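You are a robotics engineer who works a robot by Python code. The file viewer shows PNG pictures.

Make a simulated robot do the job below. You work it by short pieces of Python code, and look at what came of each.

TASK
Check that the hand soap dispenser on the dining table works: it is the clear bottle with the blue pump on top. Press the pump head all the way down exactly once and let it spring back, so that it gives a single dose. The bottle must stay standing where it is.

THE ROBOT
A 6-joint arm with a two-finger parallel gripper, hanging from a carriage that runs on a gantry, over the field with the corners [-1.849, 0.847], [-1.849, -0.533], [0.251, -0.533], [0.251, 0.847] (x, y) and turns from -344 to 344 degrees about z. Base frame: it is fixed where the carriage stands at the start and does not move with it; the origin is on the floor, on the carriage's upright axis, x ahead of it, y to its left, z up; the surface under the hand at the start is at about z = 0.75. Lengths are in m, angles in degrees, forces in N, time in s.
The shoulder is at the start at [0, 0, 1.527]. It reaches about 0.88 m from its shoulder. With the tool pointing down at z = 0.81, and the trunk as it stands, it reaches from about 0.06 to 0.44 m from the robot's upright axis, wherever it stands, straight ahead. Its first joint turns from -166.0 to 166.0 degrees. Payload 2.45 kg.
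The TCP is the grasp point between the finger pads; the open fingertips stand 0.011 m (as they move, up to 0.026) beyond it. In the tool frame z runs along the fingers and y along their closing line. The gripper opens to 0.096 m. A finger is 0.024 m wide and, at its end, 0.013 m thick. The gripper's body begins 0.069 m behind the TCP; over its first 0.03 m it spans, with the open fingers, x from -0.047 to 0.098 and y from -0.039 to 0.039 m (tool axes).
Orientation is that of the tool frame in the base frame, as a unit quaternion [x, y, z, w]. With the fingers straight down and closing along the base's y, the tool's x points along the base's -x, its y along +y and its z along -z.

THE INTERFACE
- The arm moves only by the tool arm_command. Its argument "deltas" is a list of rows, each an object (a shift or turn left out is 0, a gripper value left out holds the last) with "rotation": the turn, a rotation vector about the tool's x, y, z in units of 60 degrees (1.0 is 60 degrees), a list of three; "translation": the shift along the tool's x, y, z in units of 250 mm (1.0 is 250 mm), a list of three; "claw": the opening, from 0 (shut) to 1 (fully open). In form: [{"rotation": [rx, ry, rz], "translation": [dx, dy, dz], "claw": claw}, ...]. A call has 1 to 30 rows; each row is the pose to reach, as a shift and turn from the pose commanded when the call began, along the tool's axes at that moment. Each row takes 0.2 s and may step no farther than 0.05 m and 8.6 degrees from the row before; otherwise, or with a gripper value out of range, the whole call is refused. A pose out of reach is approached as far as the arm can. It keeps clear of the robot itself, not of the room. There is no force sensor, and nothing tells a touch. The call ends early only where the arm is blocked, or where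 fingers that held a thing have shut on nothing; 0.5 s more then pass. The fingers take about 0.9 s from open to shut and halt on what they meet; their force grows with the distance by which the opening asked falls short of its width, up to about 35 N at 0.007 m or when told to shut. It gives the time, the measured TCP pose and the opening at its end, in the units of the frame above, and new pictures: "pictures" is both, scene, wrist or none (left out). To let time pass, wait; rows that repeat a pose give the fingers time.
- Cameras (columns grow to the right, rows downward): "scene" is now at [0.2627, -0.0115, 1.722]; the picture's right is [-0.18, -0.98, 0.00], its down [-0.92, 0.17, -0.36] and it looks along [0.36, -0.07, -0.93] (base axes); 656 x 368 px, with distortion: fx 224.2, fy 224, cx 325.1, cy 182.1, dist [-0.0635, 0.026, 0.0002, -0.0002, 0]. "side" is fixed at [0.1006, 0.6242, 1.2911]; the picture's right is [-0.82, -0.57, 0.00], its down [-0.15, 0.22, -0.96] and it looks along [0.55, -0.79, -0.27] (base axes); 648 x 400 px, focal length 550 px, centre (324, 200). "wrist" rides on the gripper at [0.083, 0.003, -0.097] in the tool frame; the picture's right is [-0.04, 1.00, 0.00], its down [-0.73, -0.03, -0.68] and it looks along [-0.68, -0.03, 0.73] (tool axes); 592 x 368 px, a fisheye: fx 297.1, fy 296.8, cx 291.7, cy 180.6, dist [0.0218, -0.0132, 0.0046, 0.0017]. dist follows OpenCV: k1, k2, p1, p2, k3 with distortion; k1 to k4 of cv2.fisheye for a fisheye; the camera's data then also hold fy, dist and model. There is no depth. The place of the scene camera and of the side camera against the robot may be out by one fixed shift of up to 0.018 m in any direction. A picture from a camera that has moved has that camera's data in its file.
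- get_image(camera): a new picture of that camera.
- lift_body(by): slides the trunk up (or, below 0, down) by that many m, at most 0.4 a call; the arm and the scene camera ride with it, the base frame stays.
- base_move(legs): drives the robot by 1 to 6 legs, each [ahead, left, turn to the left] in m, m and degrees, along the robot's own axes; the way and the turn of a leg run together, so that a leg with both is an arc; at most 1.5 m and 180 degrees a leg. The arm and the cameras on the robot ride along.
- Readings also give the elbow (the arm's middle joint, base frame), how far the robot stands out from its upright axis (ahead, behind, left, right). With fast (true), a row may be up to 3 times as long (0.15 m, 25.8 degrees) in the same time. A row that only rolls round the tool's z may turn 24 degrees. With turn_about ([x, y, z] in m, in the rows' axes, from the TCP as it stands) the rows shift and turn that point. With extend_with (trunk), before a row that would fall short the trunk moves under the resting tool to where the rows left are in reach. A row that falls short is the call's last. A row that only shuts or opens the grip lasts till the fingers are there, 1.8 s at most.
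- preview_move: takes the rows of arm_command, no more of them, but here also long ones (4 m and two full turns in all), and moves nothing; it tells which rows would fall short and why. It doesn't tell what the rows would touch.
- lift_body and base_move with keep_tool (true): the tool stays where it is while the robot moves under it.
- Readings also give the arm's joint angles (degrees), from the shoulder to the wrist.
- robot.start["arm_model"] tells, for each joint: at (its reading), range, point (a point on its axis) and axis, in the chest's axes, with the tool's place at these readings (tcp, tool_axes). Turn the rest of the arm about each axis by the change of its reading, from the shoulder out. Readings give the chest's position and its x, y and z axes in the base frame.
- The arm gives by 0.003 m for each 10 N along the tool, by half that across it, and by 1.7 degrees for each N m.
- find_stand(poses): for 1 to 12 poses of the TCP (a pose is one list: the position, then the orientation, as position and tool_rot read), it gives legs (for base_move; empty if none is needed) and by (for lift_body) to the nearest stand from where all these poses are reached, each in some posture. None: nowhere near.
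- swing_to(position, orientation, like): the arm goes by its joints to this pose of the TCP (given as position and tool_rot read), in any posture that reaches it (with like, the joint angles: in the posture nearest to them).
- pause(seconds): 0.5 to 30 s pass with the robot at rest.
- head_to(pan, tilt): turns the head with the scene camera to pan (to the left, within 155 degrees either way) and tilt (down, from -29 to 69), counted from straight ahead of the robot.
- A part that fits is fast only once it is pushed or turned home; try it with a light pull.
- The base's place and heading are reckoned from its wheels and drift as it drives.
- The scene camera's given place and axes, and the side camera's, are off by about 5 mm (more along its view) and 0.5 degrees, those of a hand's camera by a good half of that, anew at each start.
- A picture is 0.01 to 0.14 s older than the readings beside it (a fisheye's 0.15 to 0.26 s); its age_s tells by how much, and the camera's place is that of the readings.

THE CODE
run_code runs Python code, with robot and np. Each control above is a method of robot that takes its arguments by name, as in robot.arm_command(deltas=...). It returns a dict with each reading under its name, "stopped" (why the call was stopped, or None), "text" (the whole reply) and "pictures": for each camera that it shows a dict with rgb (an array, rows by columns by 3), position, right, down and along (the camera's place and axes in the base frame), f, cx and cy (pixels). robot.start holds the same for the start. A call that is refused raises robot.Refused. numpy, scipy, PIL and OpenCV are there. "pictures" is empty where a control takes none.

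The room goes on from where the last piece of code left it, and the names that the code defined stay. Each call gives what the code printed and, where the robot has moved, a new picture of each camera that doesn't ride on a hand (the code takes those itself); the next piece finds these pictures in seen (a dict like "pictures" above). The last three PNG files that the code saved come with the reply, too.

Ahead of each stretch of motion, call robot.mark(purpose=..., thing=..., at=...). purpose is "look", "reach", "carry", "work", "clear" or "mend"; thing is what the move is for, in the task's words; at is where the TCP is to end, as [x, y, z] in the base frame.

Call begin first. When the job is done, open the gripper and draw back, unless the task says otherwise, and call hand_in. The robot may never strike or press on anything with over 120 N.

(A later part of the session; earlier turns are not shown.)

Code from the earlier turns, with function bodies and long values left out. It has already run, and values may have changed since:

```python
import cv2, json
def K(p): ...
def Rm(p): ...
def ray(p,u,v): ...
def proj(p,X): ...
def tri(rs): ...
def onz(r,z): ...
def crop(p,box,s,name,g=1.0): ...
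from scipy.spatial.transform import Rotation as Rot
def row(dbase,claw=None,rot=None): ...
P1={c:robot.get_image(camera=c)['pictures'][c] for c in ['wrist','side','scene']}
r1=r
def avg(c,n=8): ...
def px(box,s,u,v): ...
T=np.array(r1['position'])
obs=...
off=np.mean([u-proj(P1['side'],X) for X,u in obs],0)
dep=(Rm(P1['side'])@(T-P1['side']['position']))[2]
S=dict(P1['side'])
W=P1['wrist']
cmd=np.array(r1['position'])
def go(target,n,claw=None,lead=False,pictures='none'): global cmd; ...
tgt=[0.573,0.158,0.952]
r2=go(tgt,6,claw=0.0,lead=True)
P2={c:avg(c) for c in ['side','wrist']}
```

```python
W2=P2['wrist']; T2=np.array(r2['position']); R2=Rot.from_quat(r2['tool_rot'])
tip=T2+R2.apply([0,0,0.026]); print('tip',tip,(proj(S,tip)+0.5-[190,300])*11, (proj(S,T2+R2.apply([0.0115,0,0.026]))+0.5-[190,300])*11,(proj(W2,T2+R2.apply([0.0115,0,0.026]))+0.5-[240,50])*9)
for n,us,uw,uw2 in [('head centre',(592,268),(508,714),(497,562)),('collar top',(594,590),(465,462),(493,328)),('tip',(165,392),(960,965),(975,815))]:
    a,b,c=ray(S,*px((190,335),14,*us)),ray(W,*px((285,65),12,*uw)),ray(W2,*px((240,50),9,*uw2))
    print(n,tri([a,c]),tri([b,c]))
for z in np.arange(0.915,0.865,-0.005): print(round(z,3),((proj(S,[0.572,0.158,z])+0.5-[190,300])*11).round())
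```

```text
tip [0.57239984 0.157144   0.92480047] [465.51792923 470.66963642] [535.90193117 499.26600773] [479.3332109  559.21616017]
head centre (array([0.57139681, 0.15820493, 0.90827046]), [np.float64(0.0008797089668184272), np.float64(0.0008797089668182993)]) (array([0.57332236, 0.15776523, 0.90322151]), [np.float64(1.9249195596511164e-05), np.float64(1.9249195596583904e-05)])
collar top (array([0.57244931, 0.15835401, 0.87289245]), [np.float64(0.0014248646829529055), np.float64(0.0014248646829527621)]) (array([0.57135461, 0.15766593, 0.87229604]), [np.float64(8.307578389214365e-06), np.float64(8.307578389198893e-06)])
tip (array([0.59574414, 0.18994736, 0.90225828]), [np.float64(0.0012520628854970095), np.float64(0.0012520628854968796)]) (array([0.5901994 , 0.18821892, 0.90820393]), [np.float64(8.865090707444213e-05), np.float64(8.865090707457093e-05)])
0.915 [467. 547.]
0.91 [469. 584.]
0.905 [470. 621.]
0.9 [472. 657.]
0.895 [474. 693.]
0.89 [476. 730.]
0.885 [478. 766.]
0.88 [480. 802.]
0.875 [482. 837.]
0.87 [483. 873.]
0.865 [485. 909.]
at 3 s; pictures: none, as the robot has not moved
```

```python
tgt=[0.572,0.1587,0.915]
robot.mark(purpose="work",thing="pump head of the hand soap dispenser",at=tgt)
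r3=go(tgt,7)
P3={c:robot.get_image(camera=c)['pictures'][c] for c in ['side','wrist']}
print(P3['wrist']['position'])
crop(P3['wrist'],(0,0,592,368),2,'c.png',0.7)
crop(P3['side'],(190,300,270,400),11,'b.png',0.7)
```

```text
None time_s: 4.6
position: [0.5752, 0.159, 0.9241]
tool_rot: [0.001, 1.0, -0.003, 0.001]
opening: 0.0001
joint angles: [-7.1, 25.9, 0.0, 56.1, -0.3, -81.9, 7.2]
elbow: [0.2795, 0.1224, 1.2266]
joints allow a turn about the tool's z of: [160.0, -180.0]
trunk travel left (down, up): [-0.481, 0.121]
robot x, y, heading: [0.0928, 0.1007, -0.3]
stands out: [0.527, 0.094, 0.108, 0.121]
chest position: [0.0947, 0.0992, 1.5267]
chest axes: [[1.0, -0.0001, 0.0007], [0.0001, 1.0, -0.0001], [-0.0007, 0.0001, 1.0]]
head pan, tilt: [-10.4, 68.8]
[0.4928 0.1612 1.0219]
at 5 s; pictures: scene, side, c.png, b.png
```

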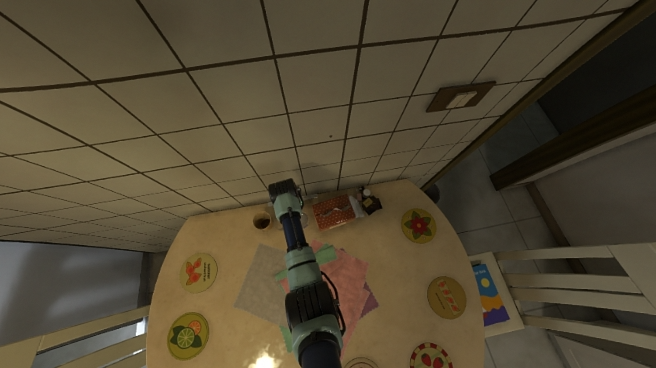

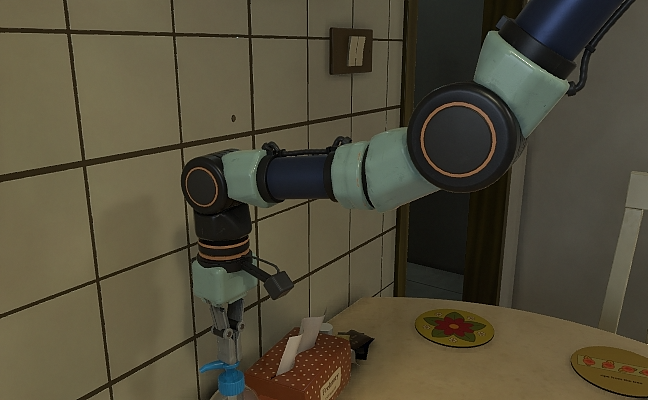

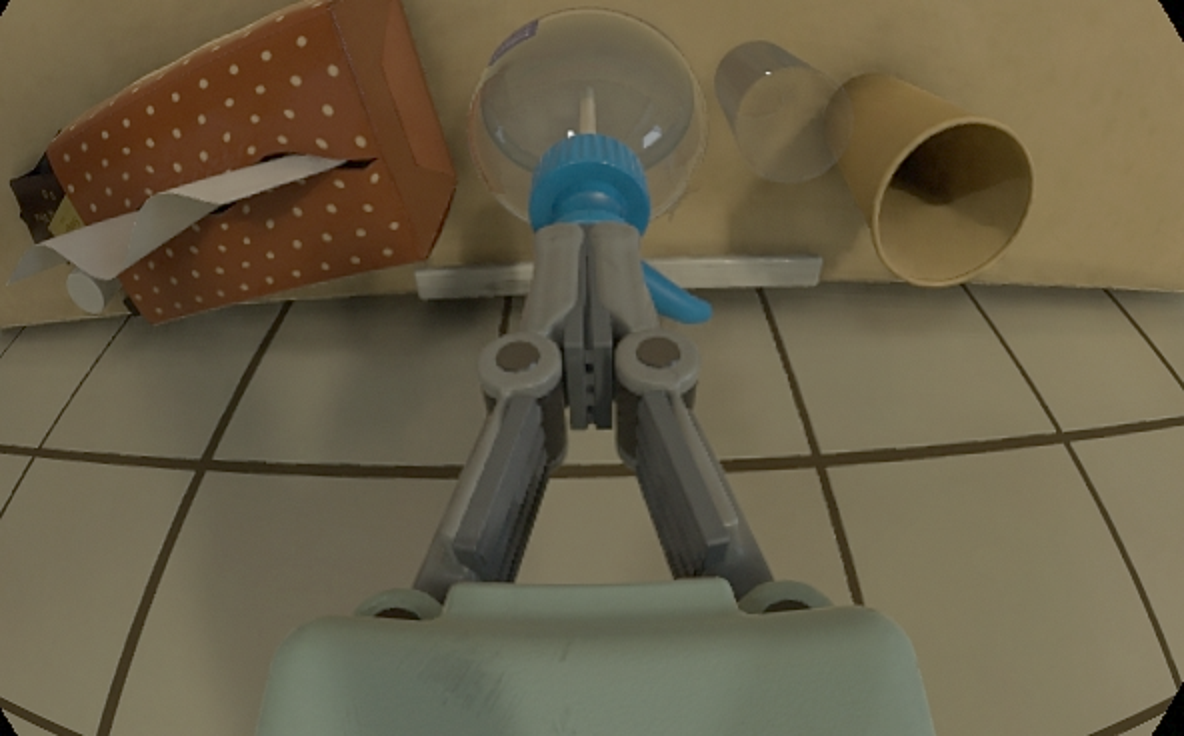

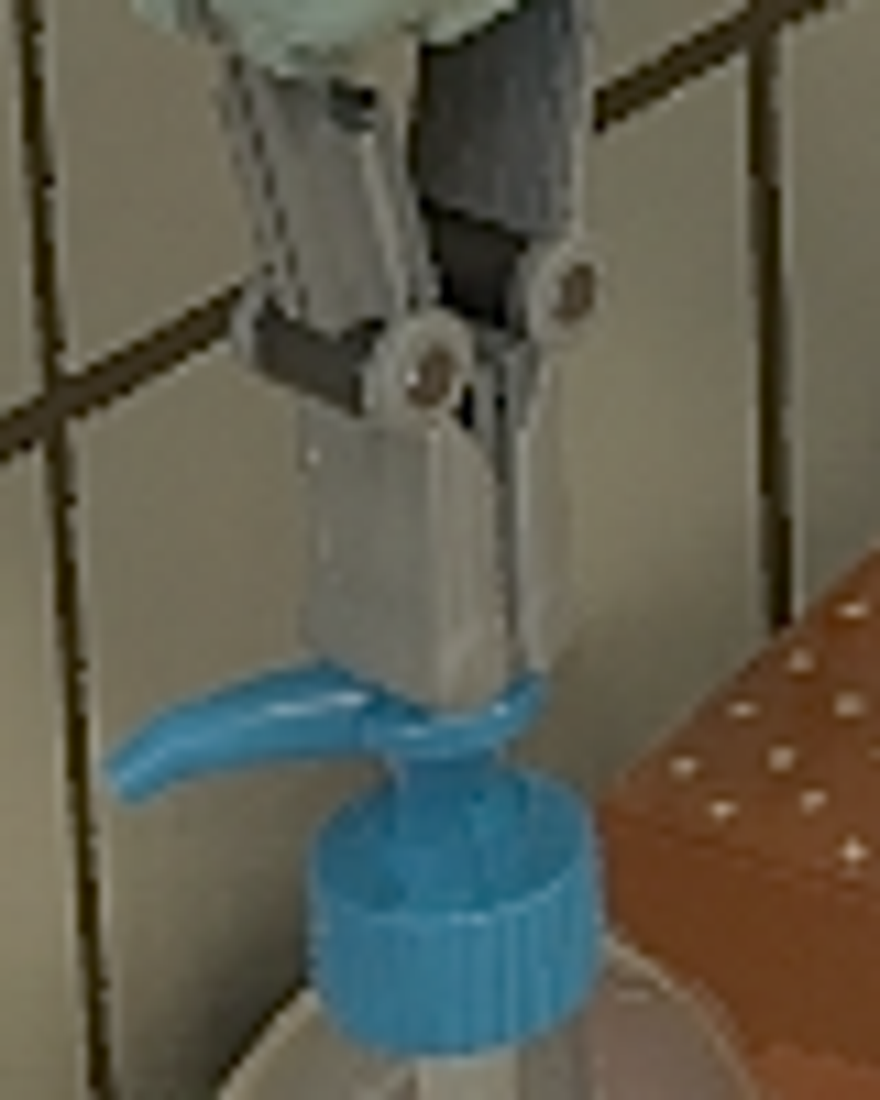

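```python
P3={c:avg(c) for c in ['side','wrist']}
print(robot.get_image(camera='side')['text'])
crop(P3['side'],(190,335,270,400),14,'a.png',0.6)
crop(P2['side'],(190,335,270,400),14,'b.png',0.6)
def shift(pa,pb,box,rng=14,s=8):
    A=cv2.resize(pa['rgb'],None,fx=s,fy=s,interpolation=cv2.INTER_CUBIC); B=cv2.resize(pb['rgb'],None,fx=s,fy=s,interpolation=cv2.INTER_CUBIC)
    x0,y0,x1,y1=box; t=A[y0*s:y1*s,x0*s:x1*s]; 
    m=cv2.matchTemplate(B[(y0-rng)*s:(y1+rng)*s,(x0-rng)*s:(x1+rng)*s],t,cv2.TM_SQDIFF_NORMED)
    v,_,l,_=cv2.minMaxLoc(m); return np.array(l)/s-rng,round(v,4)
print('spout',shift(P2['side'],P3['side'],(202,351,217,365)))
print('collar',shift(P2['side'],P3['side'],(218,382,246,397),3))
crop(P3['wrist'],(220,0,370,130),8,'c.png',0.7)
```

```text
taken
spout (array([-0.375,  8.25 ]), 0.004)
collar (array([-1.125, -0.5  ]), 0.0047)
at 6 s; pictures: a.png, b.png, c.png
```

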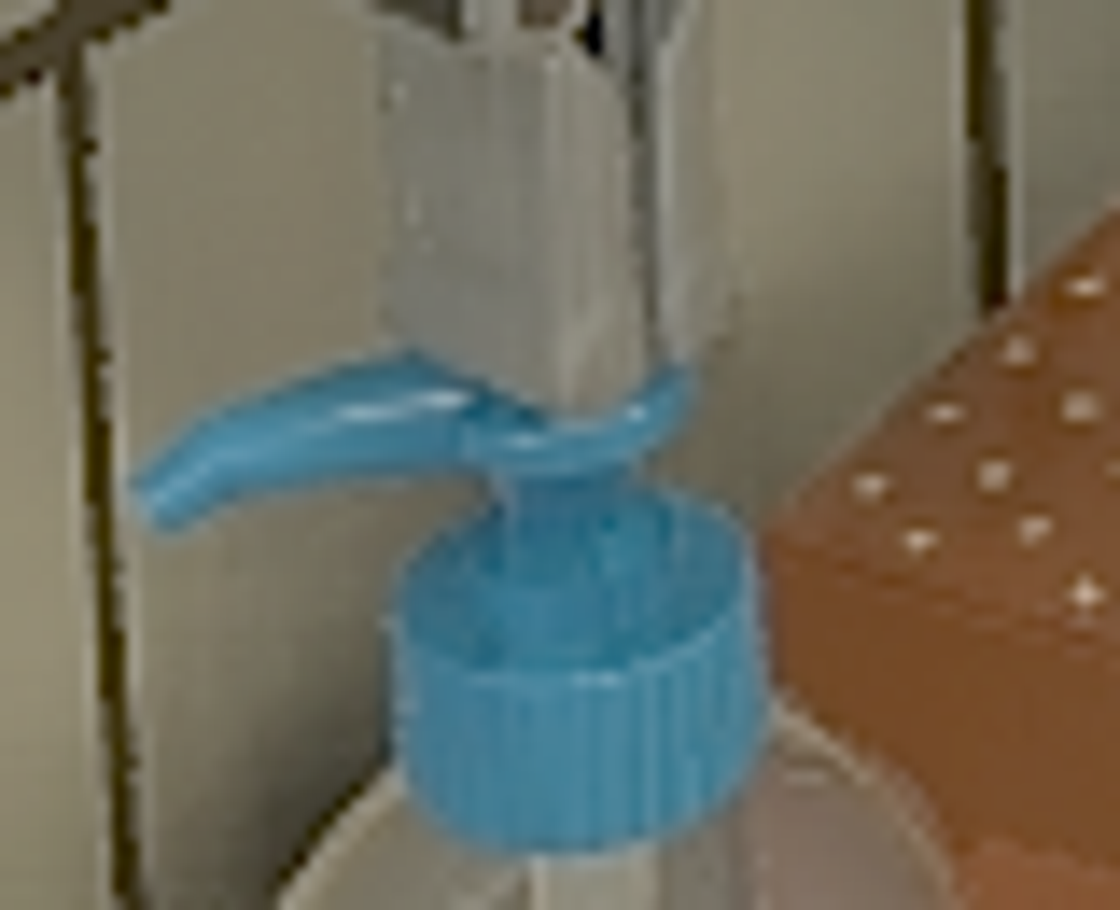

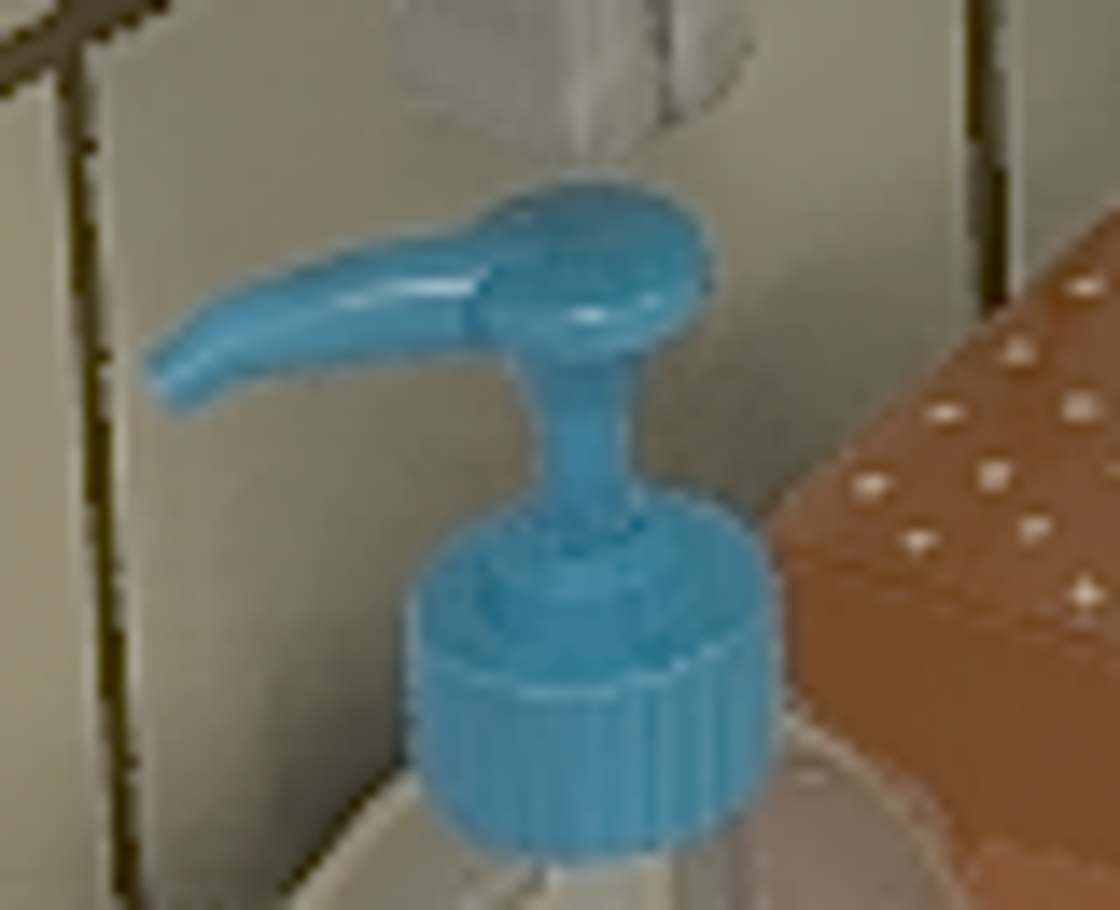

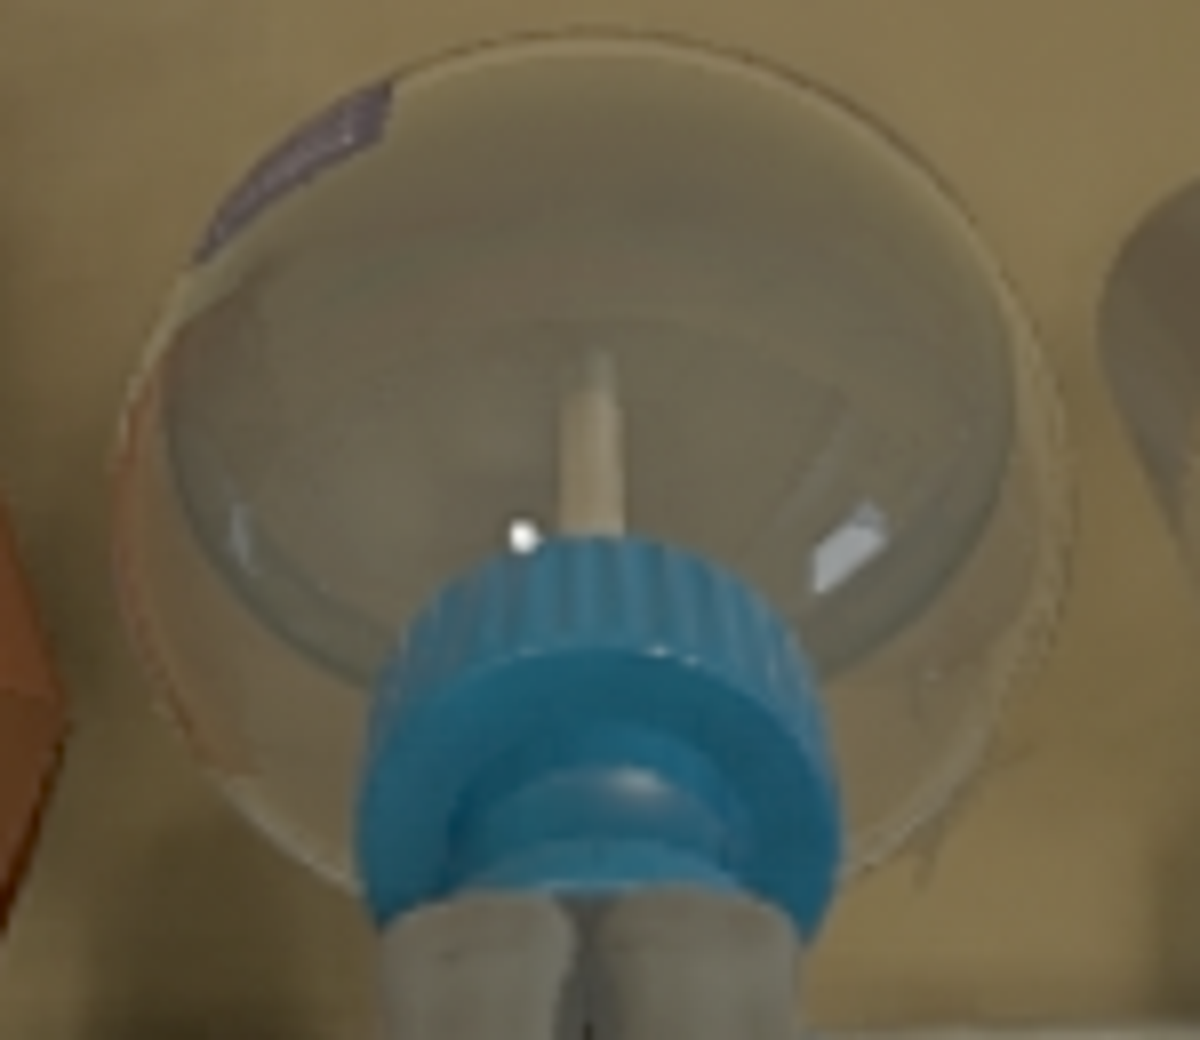

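```python
tgt=[0.5705,0.1587,0.911]
robot.mark(purpose="work",thing="pump head of the hand soap dispenser",at=tgt)
r4=go(tgt,2)
P4={c:avg(c,4) for c in ['side','wrist']}
print('spout',shift(P2['side'],P4['side'],(202,351,217,365)))
print('collar',shift(P2['side'],P4['side'],(218,382,246,397),3))
print('wrist collar',shift(P3['wrist'],P4['wrist'],(268,66,322,92),6),'wrist spout',shift(P3['wrist'],P4['wrist'],(330,135,358,163),6))
crop(P4['side'],(190,335,270,400),14,'a.png',0.6)
crop(P4['wrist'],(220,0,370,130),8,'c.png',0.7)
```

```text
None time_s: 6.4
position: [0.5753, 0.1588, 0.924]
tool_rot: [0.001, 1.0, -0.002, 0.001]
opening: 0.0001
joint angles: [-7.1, 25.8, 0.0, 56.1, -0.2, -82.0, 7.1]
elbow: [0.2819, 0.1235, 1.2245]
joints allow a turn about the tool's z of: [160.0, -180.0]
trunk travel left (down, up): [-0.481, 0.121]
robot x, y, heading: [0.0928, 0.1008, -0.3]
stands out: [0.527, 0.094, 0.108, 0.121]
chest position: [0.0949, 0.0994, 1.5265]
chest axes: [[1.0, 0.0, 0.0009], [0.0, 1.0, 0.0], [-0.0009, 0.0, 1.0]]
head pan, tilt: [-10.4, 68.8]
spout (array([-0.125,  8.125]), 0.0032)
collar (array([-1. , -0.5]), 0.004)
wrist collar (array([0.   , 0.125]), 0.0027) wrist spout (array([0.125, 0.125]), 0.002)
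at 7 s; pictures: scene, side, a.png, c.png
```

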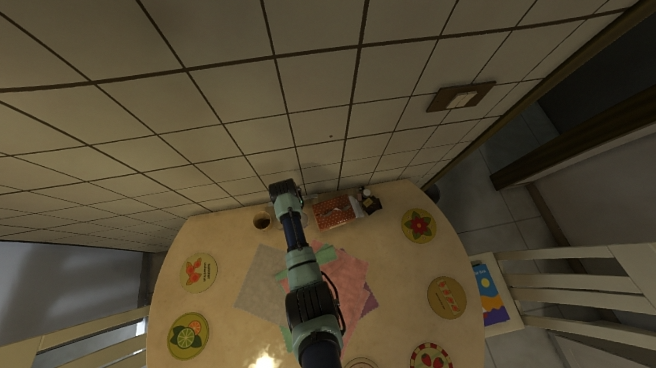

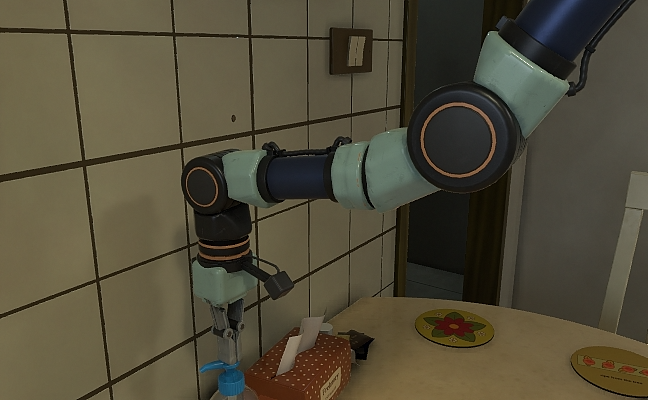

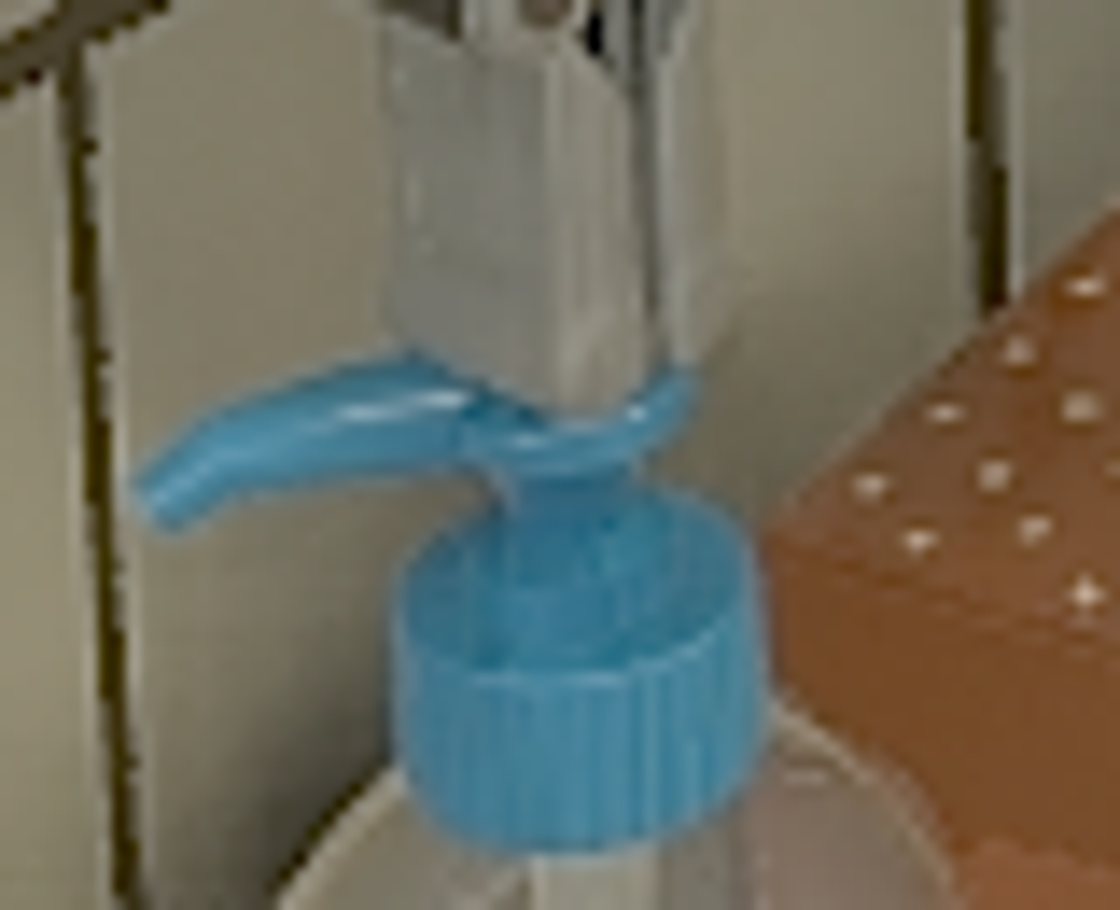

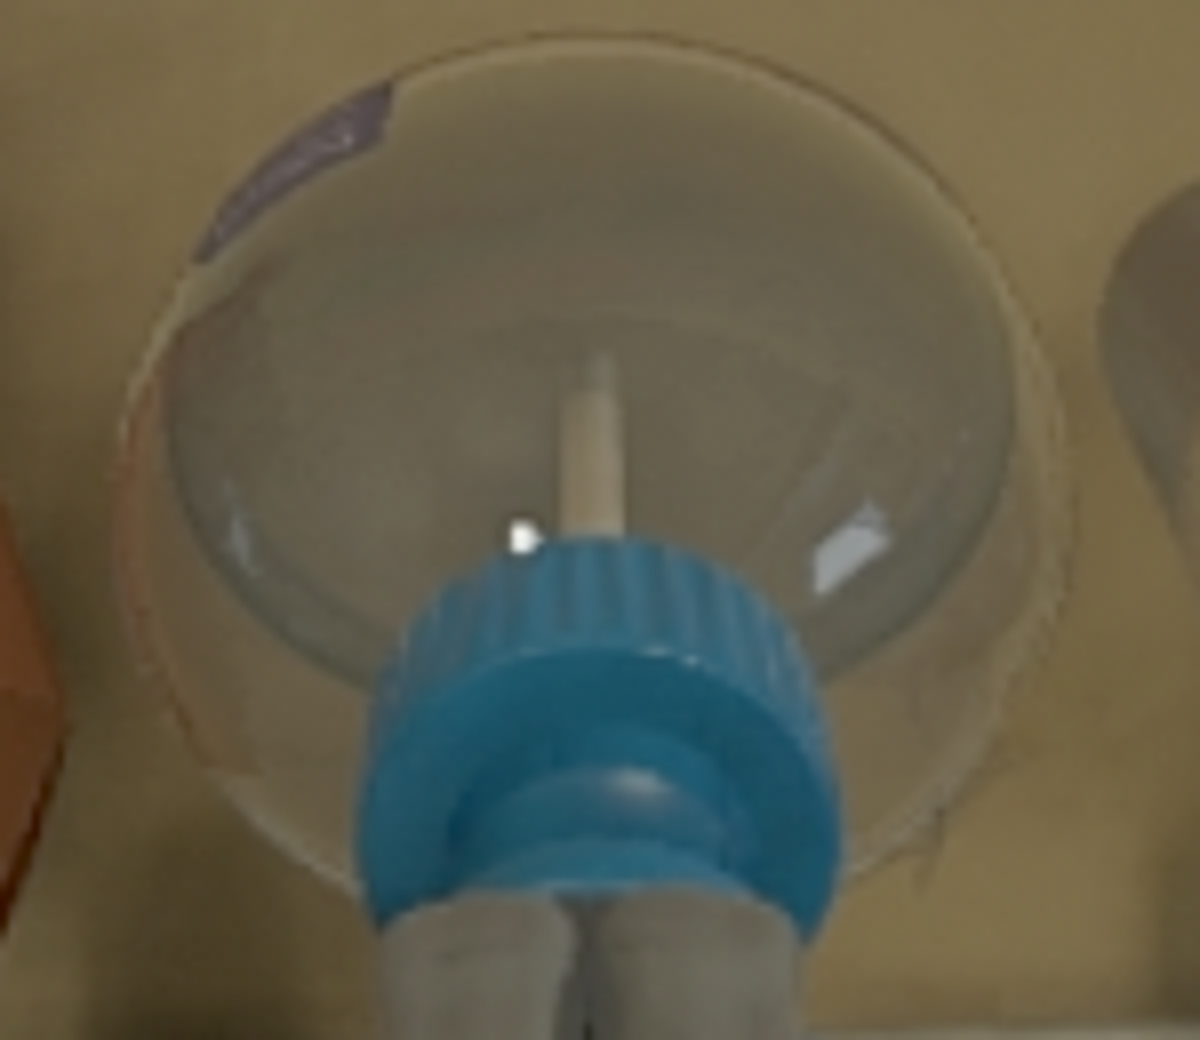

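```python
way=[([0.5712,0.1587,0.914],0),([0.572,0.1587,0.921],0),([0.572,0.1587,0.929],0),([0.572,0.1587,0.938],0),([0.572,0.1587,0.952],0),([0.569,0.1587,0.972],0),([0.558,0.1587,0.994],1),([0.542,0.1587,1.012],1),([0.527,0.1587,1.024],1),([0.52,0.1587,1.03],1)]
robot.mark(purpose="clear",thing="pump head of the hand soap dispenser",at=way[-1][0])
r5=robot.arm_command(deltas=[row(np.array(w)-cmd,float(c)) for w,c in way]); cmd=np.array(way[-1][0])
print(r5['stopped'],r5['text'])
P5={c:avg(c,4) for c in ['side','wrist']}
print('spout',shift(P1['side'],P5['side'],(202,351,217,365)))
print('collar',shift(P1['side'],P5['side'],(218,382,246,397),3))
crop(P5['side'],(190,335,270,400),14,'a.png',0.6)
crop(P5['wrist'],(0,0,592,368),2,'c.png',0.7)
```

```text
None time_s: 9.2
position: [0.5192, 0.1598, 1.0296]
tool_rot: [0.001, 1.0, 0.0, 0.001]
opening: 0.0959
joint angles: [-7.8, 15.2, 0.0, 92.3, 0.1, -107.4, 7.9]
elbow: [0.2237, 0.1171, 1.1939]
joints allow a turn about the tool's z of: [160.0, -180.0]
trunk travel left (down, up): [-0.481, 0.121]
robot x, y, heading: [0.0929, 0.1008, -0.3]
stands out: [0.472, 0.094, 0.128, 0.121]
chest position: [0.0943, 0.0994, 1.5263]
chest axes: [[1.0, 0.0, 0.0], [0.0, 1.0, 0.0], [0.0, 0.0, 1.0]]
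head pan, tilt: [-10.4, 68.8]
spout (array([-0.375, -0.125]), 0.0059)
collar (array([-0.25 , -0.125]), 0.0037)
at 9 s; pictures: scene, side, a.png, c.png
```

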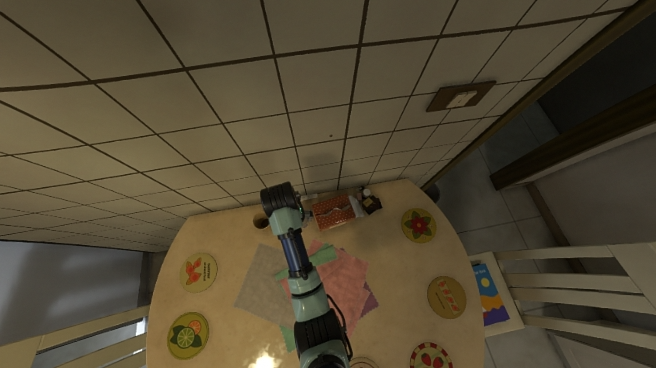

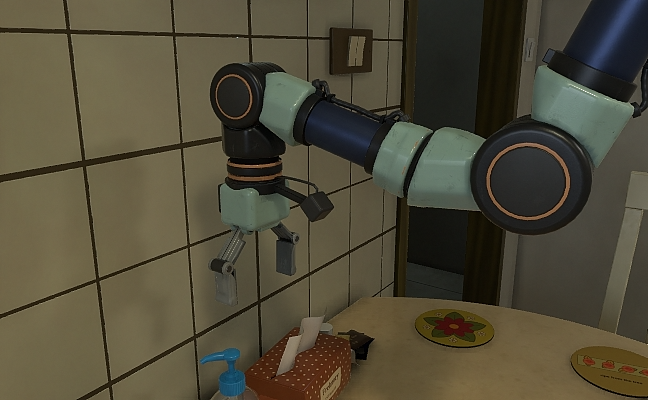

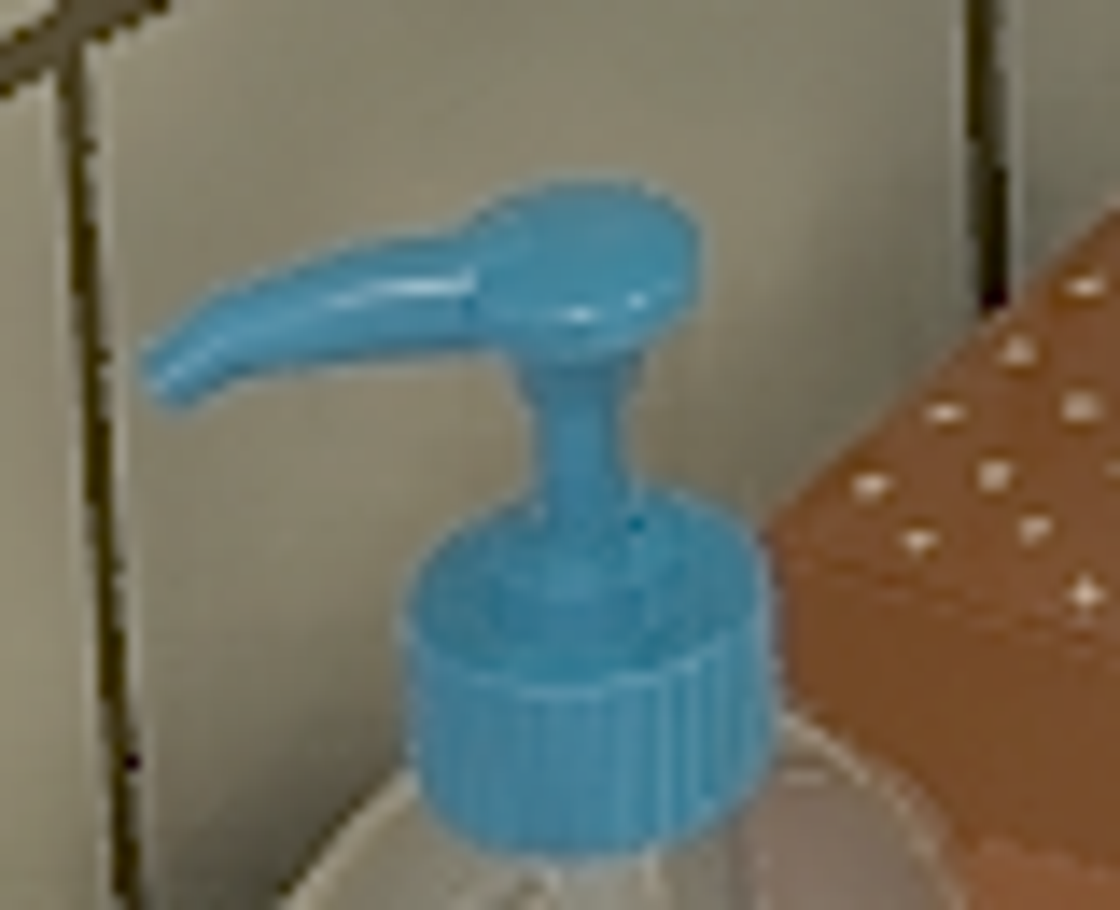

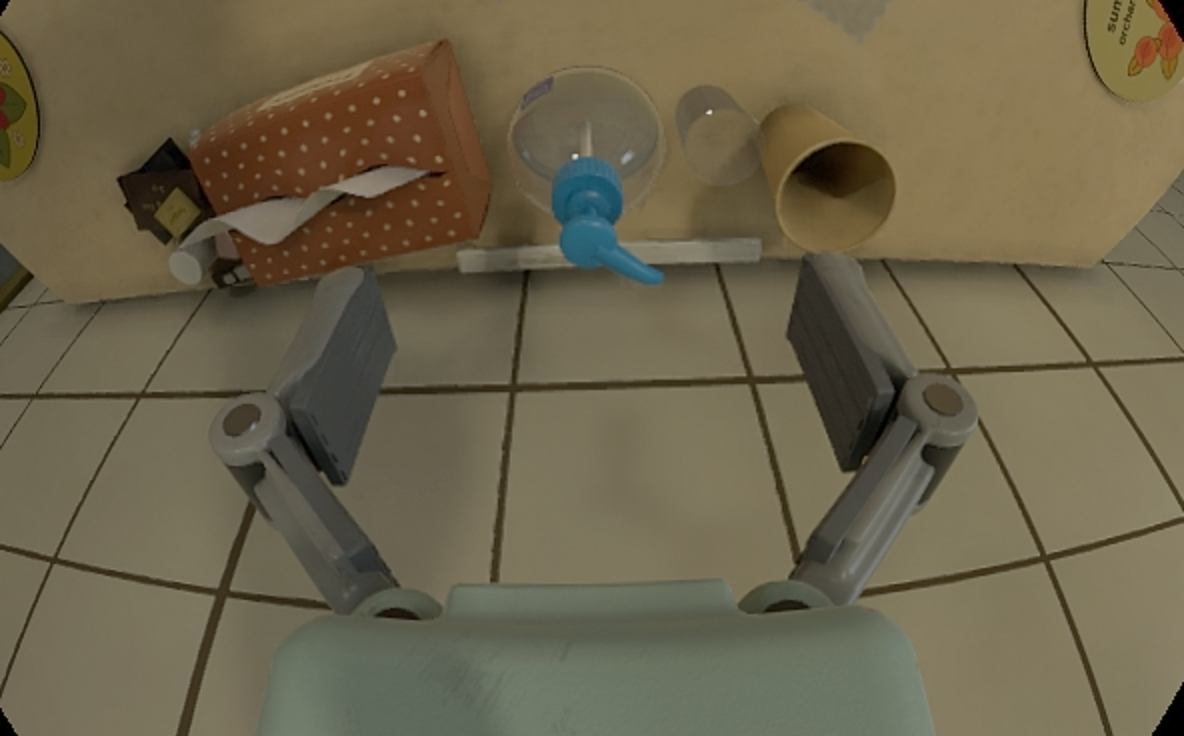

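Request:
hand_in()

```text
Handed in.
```

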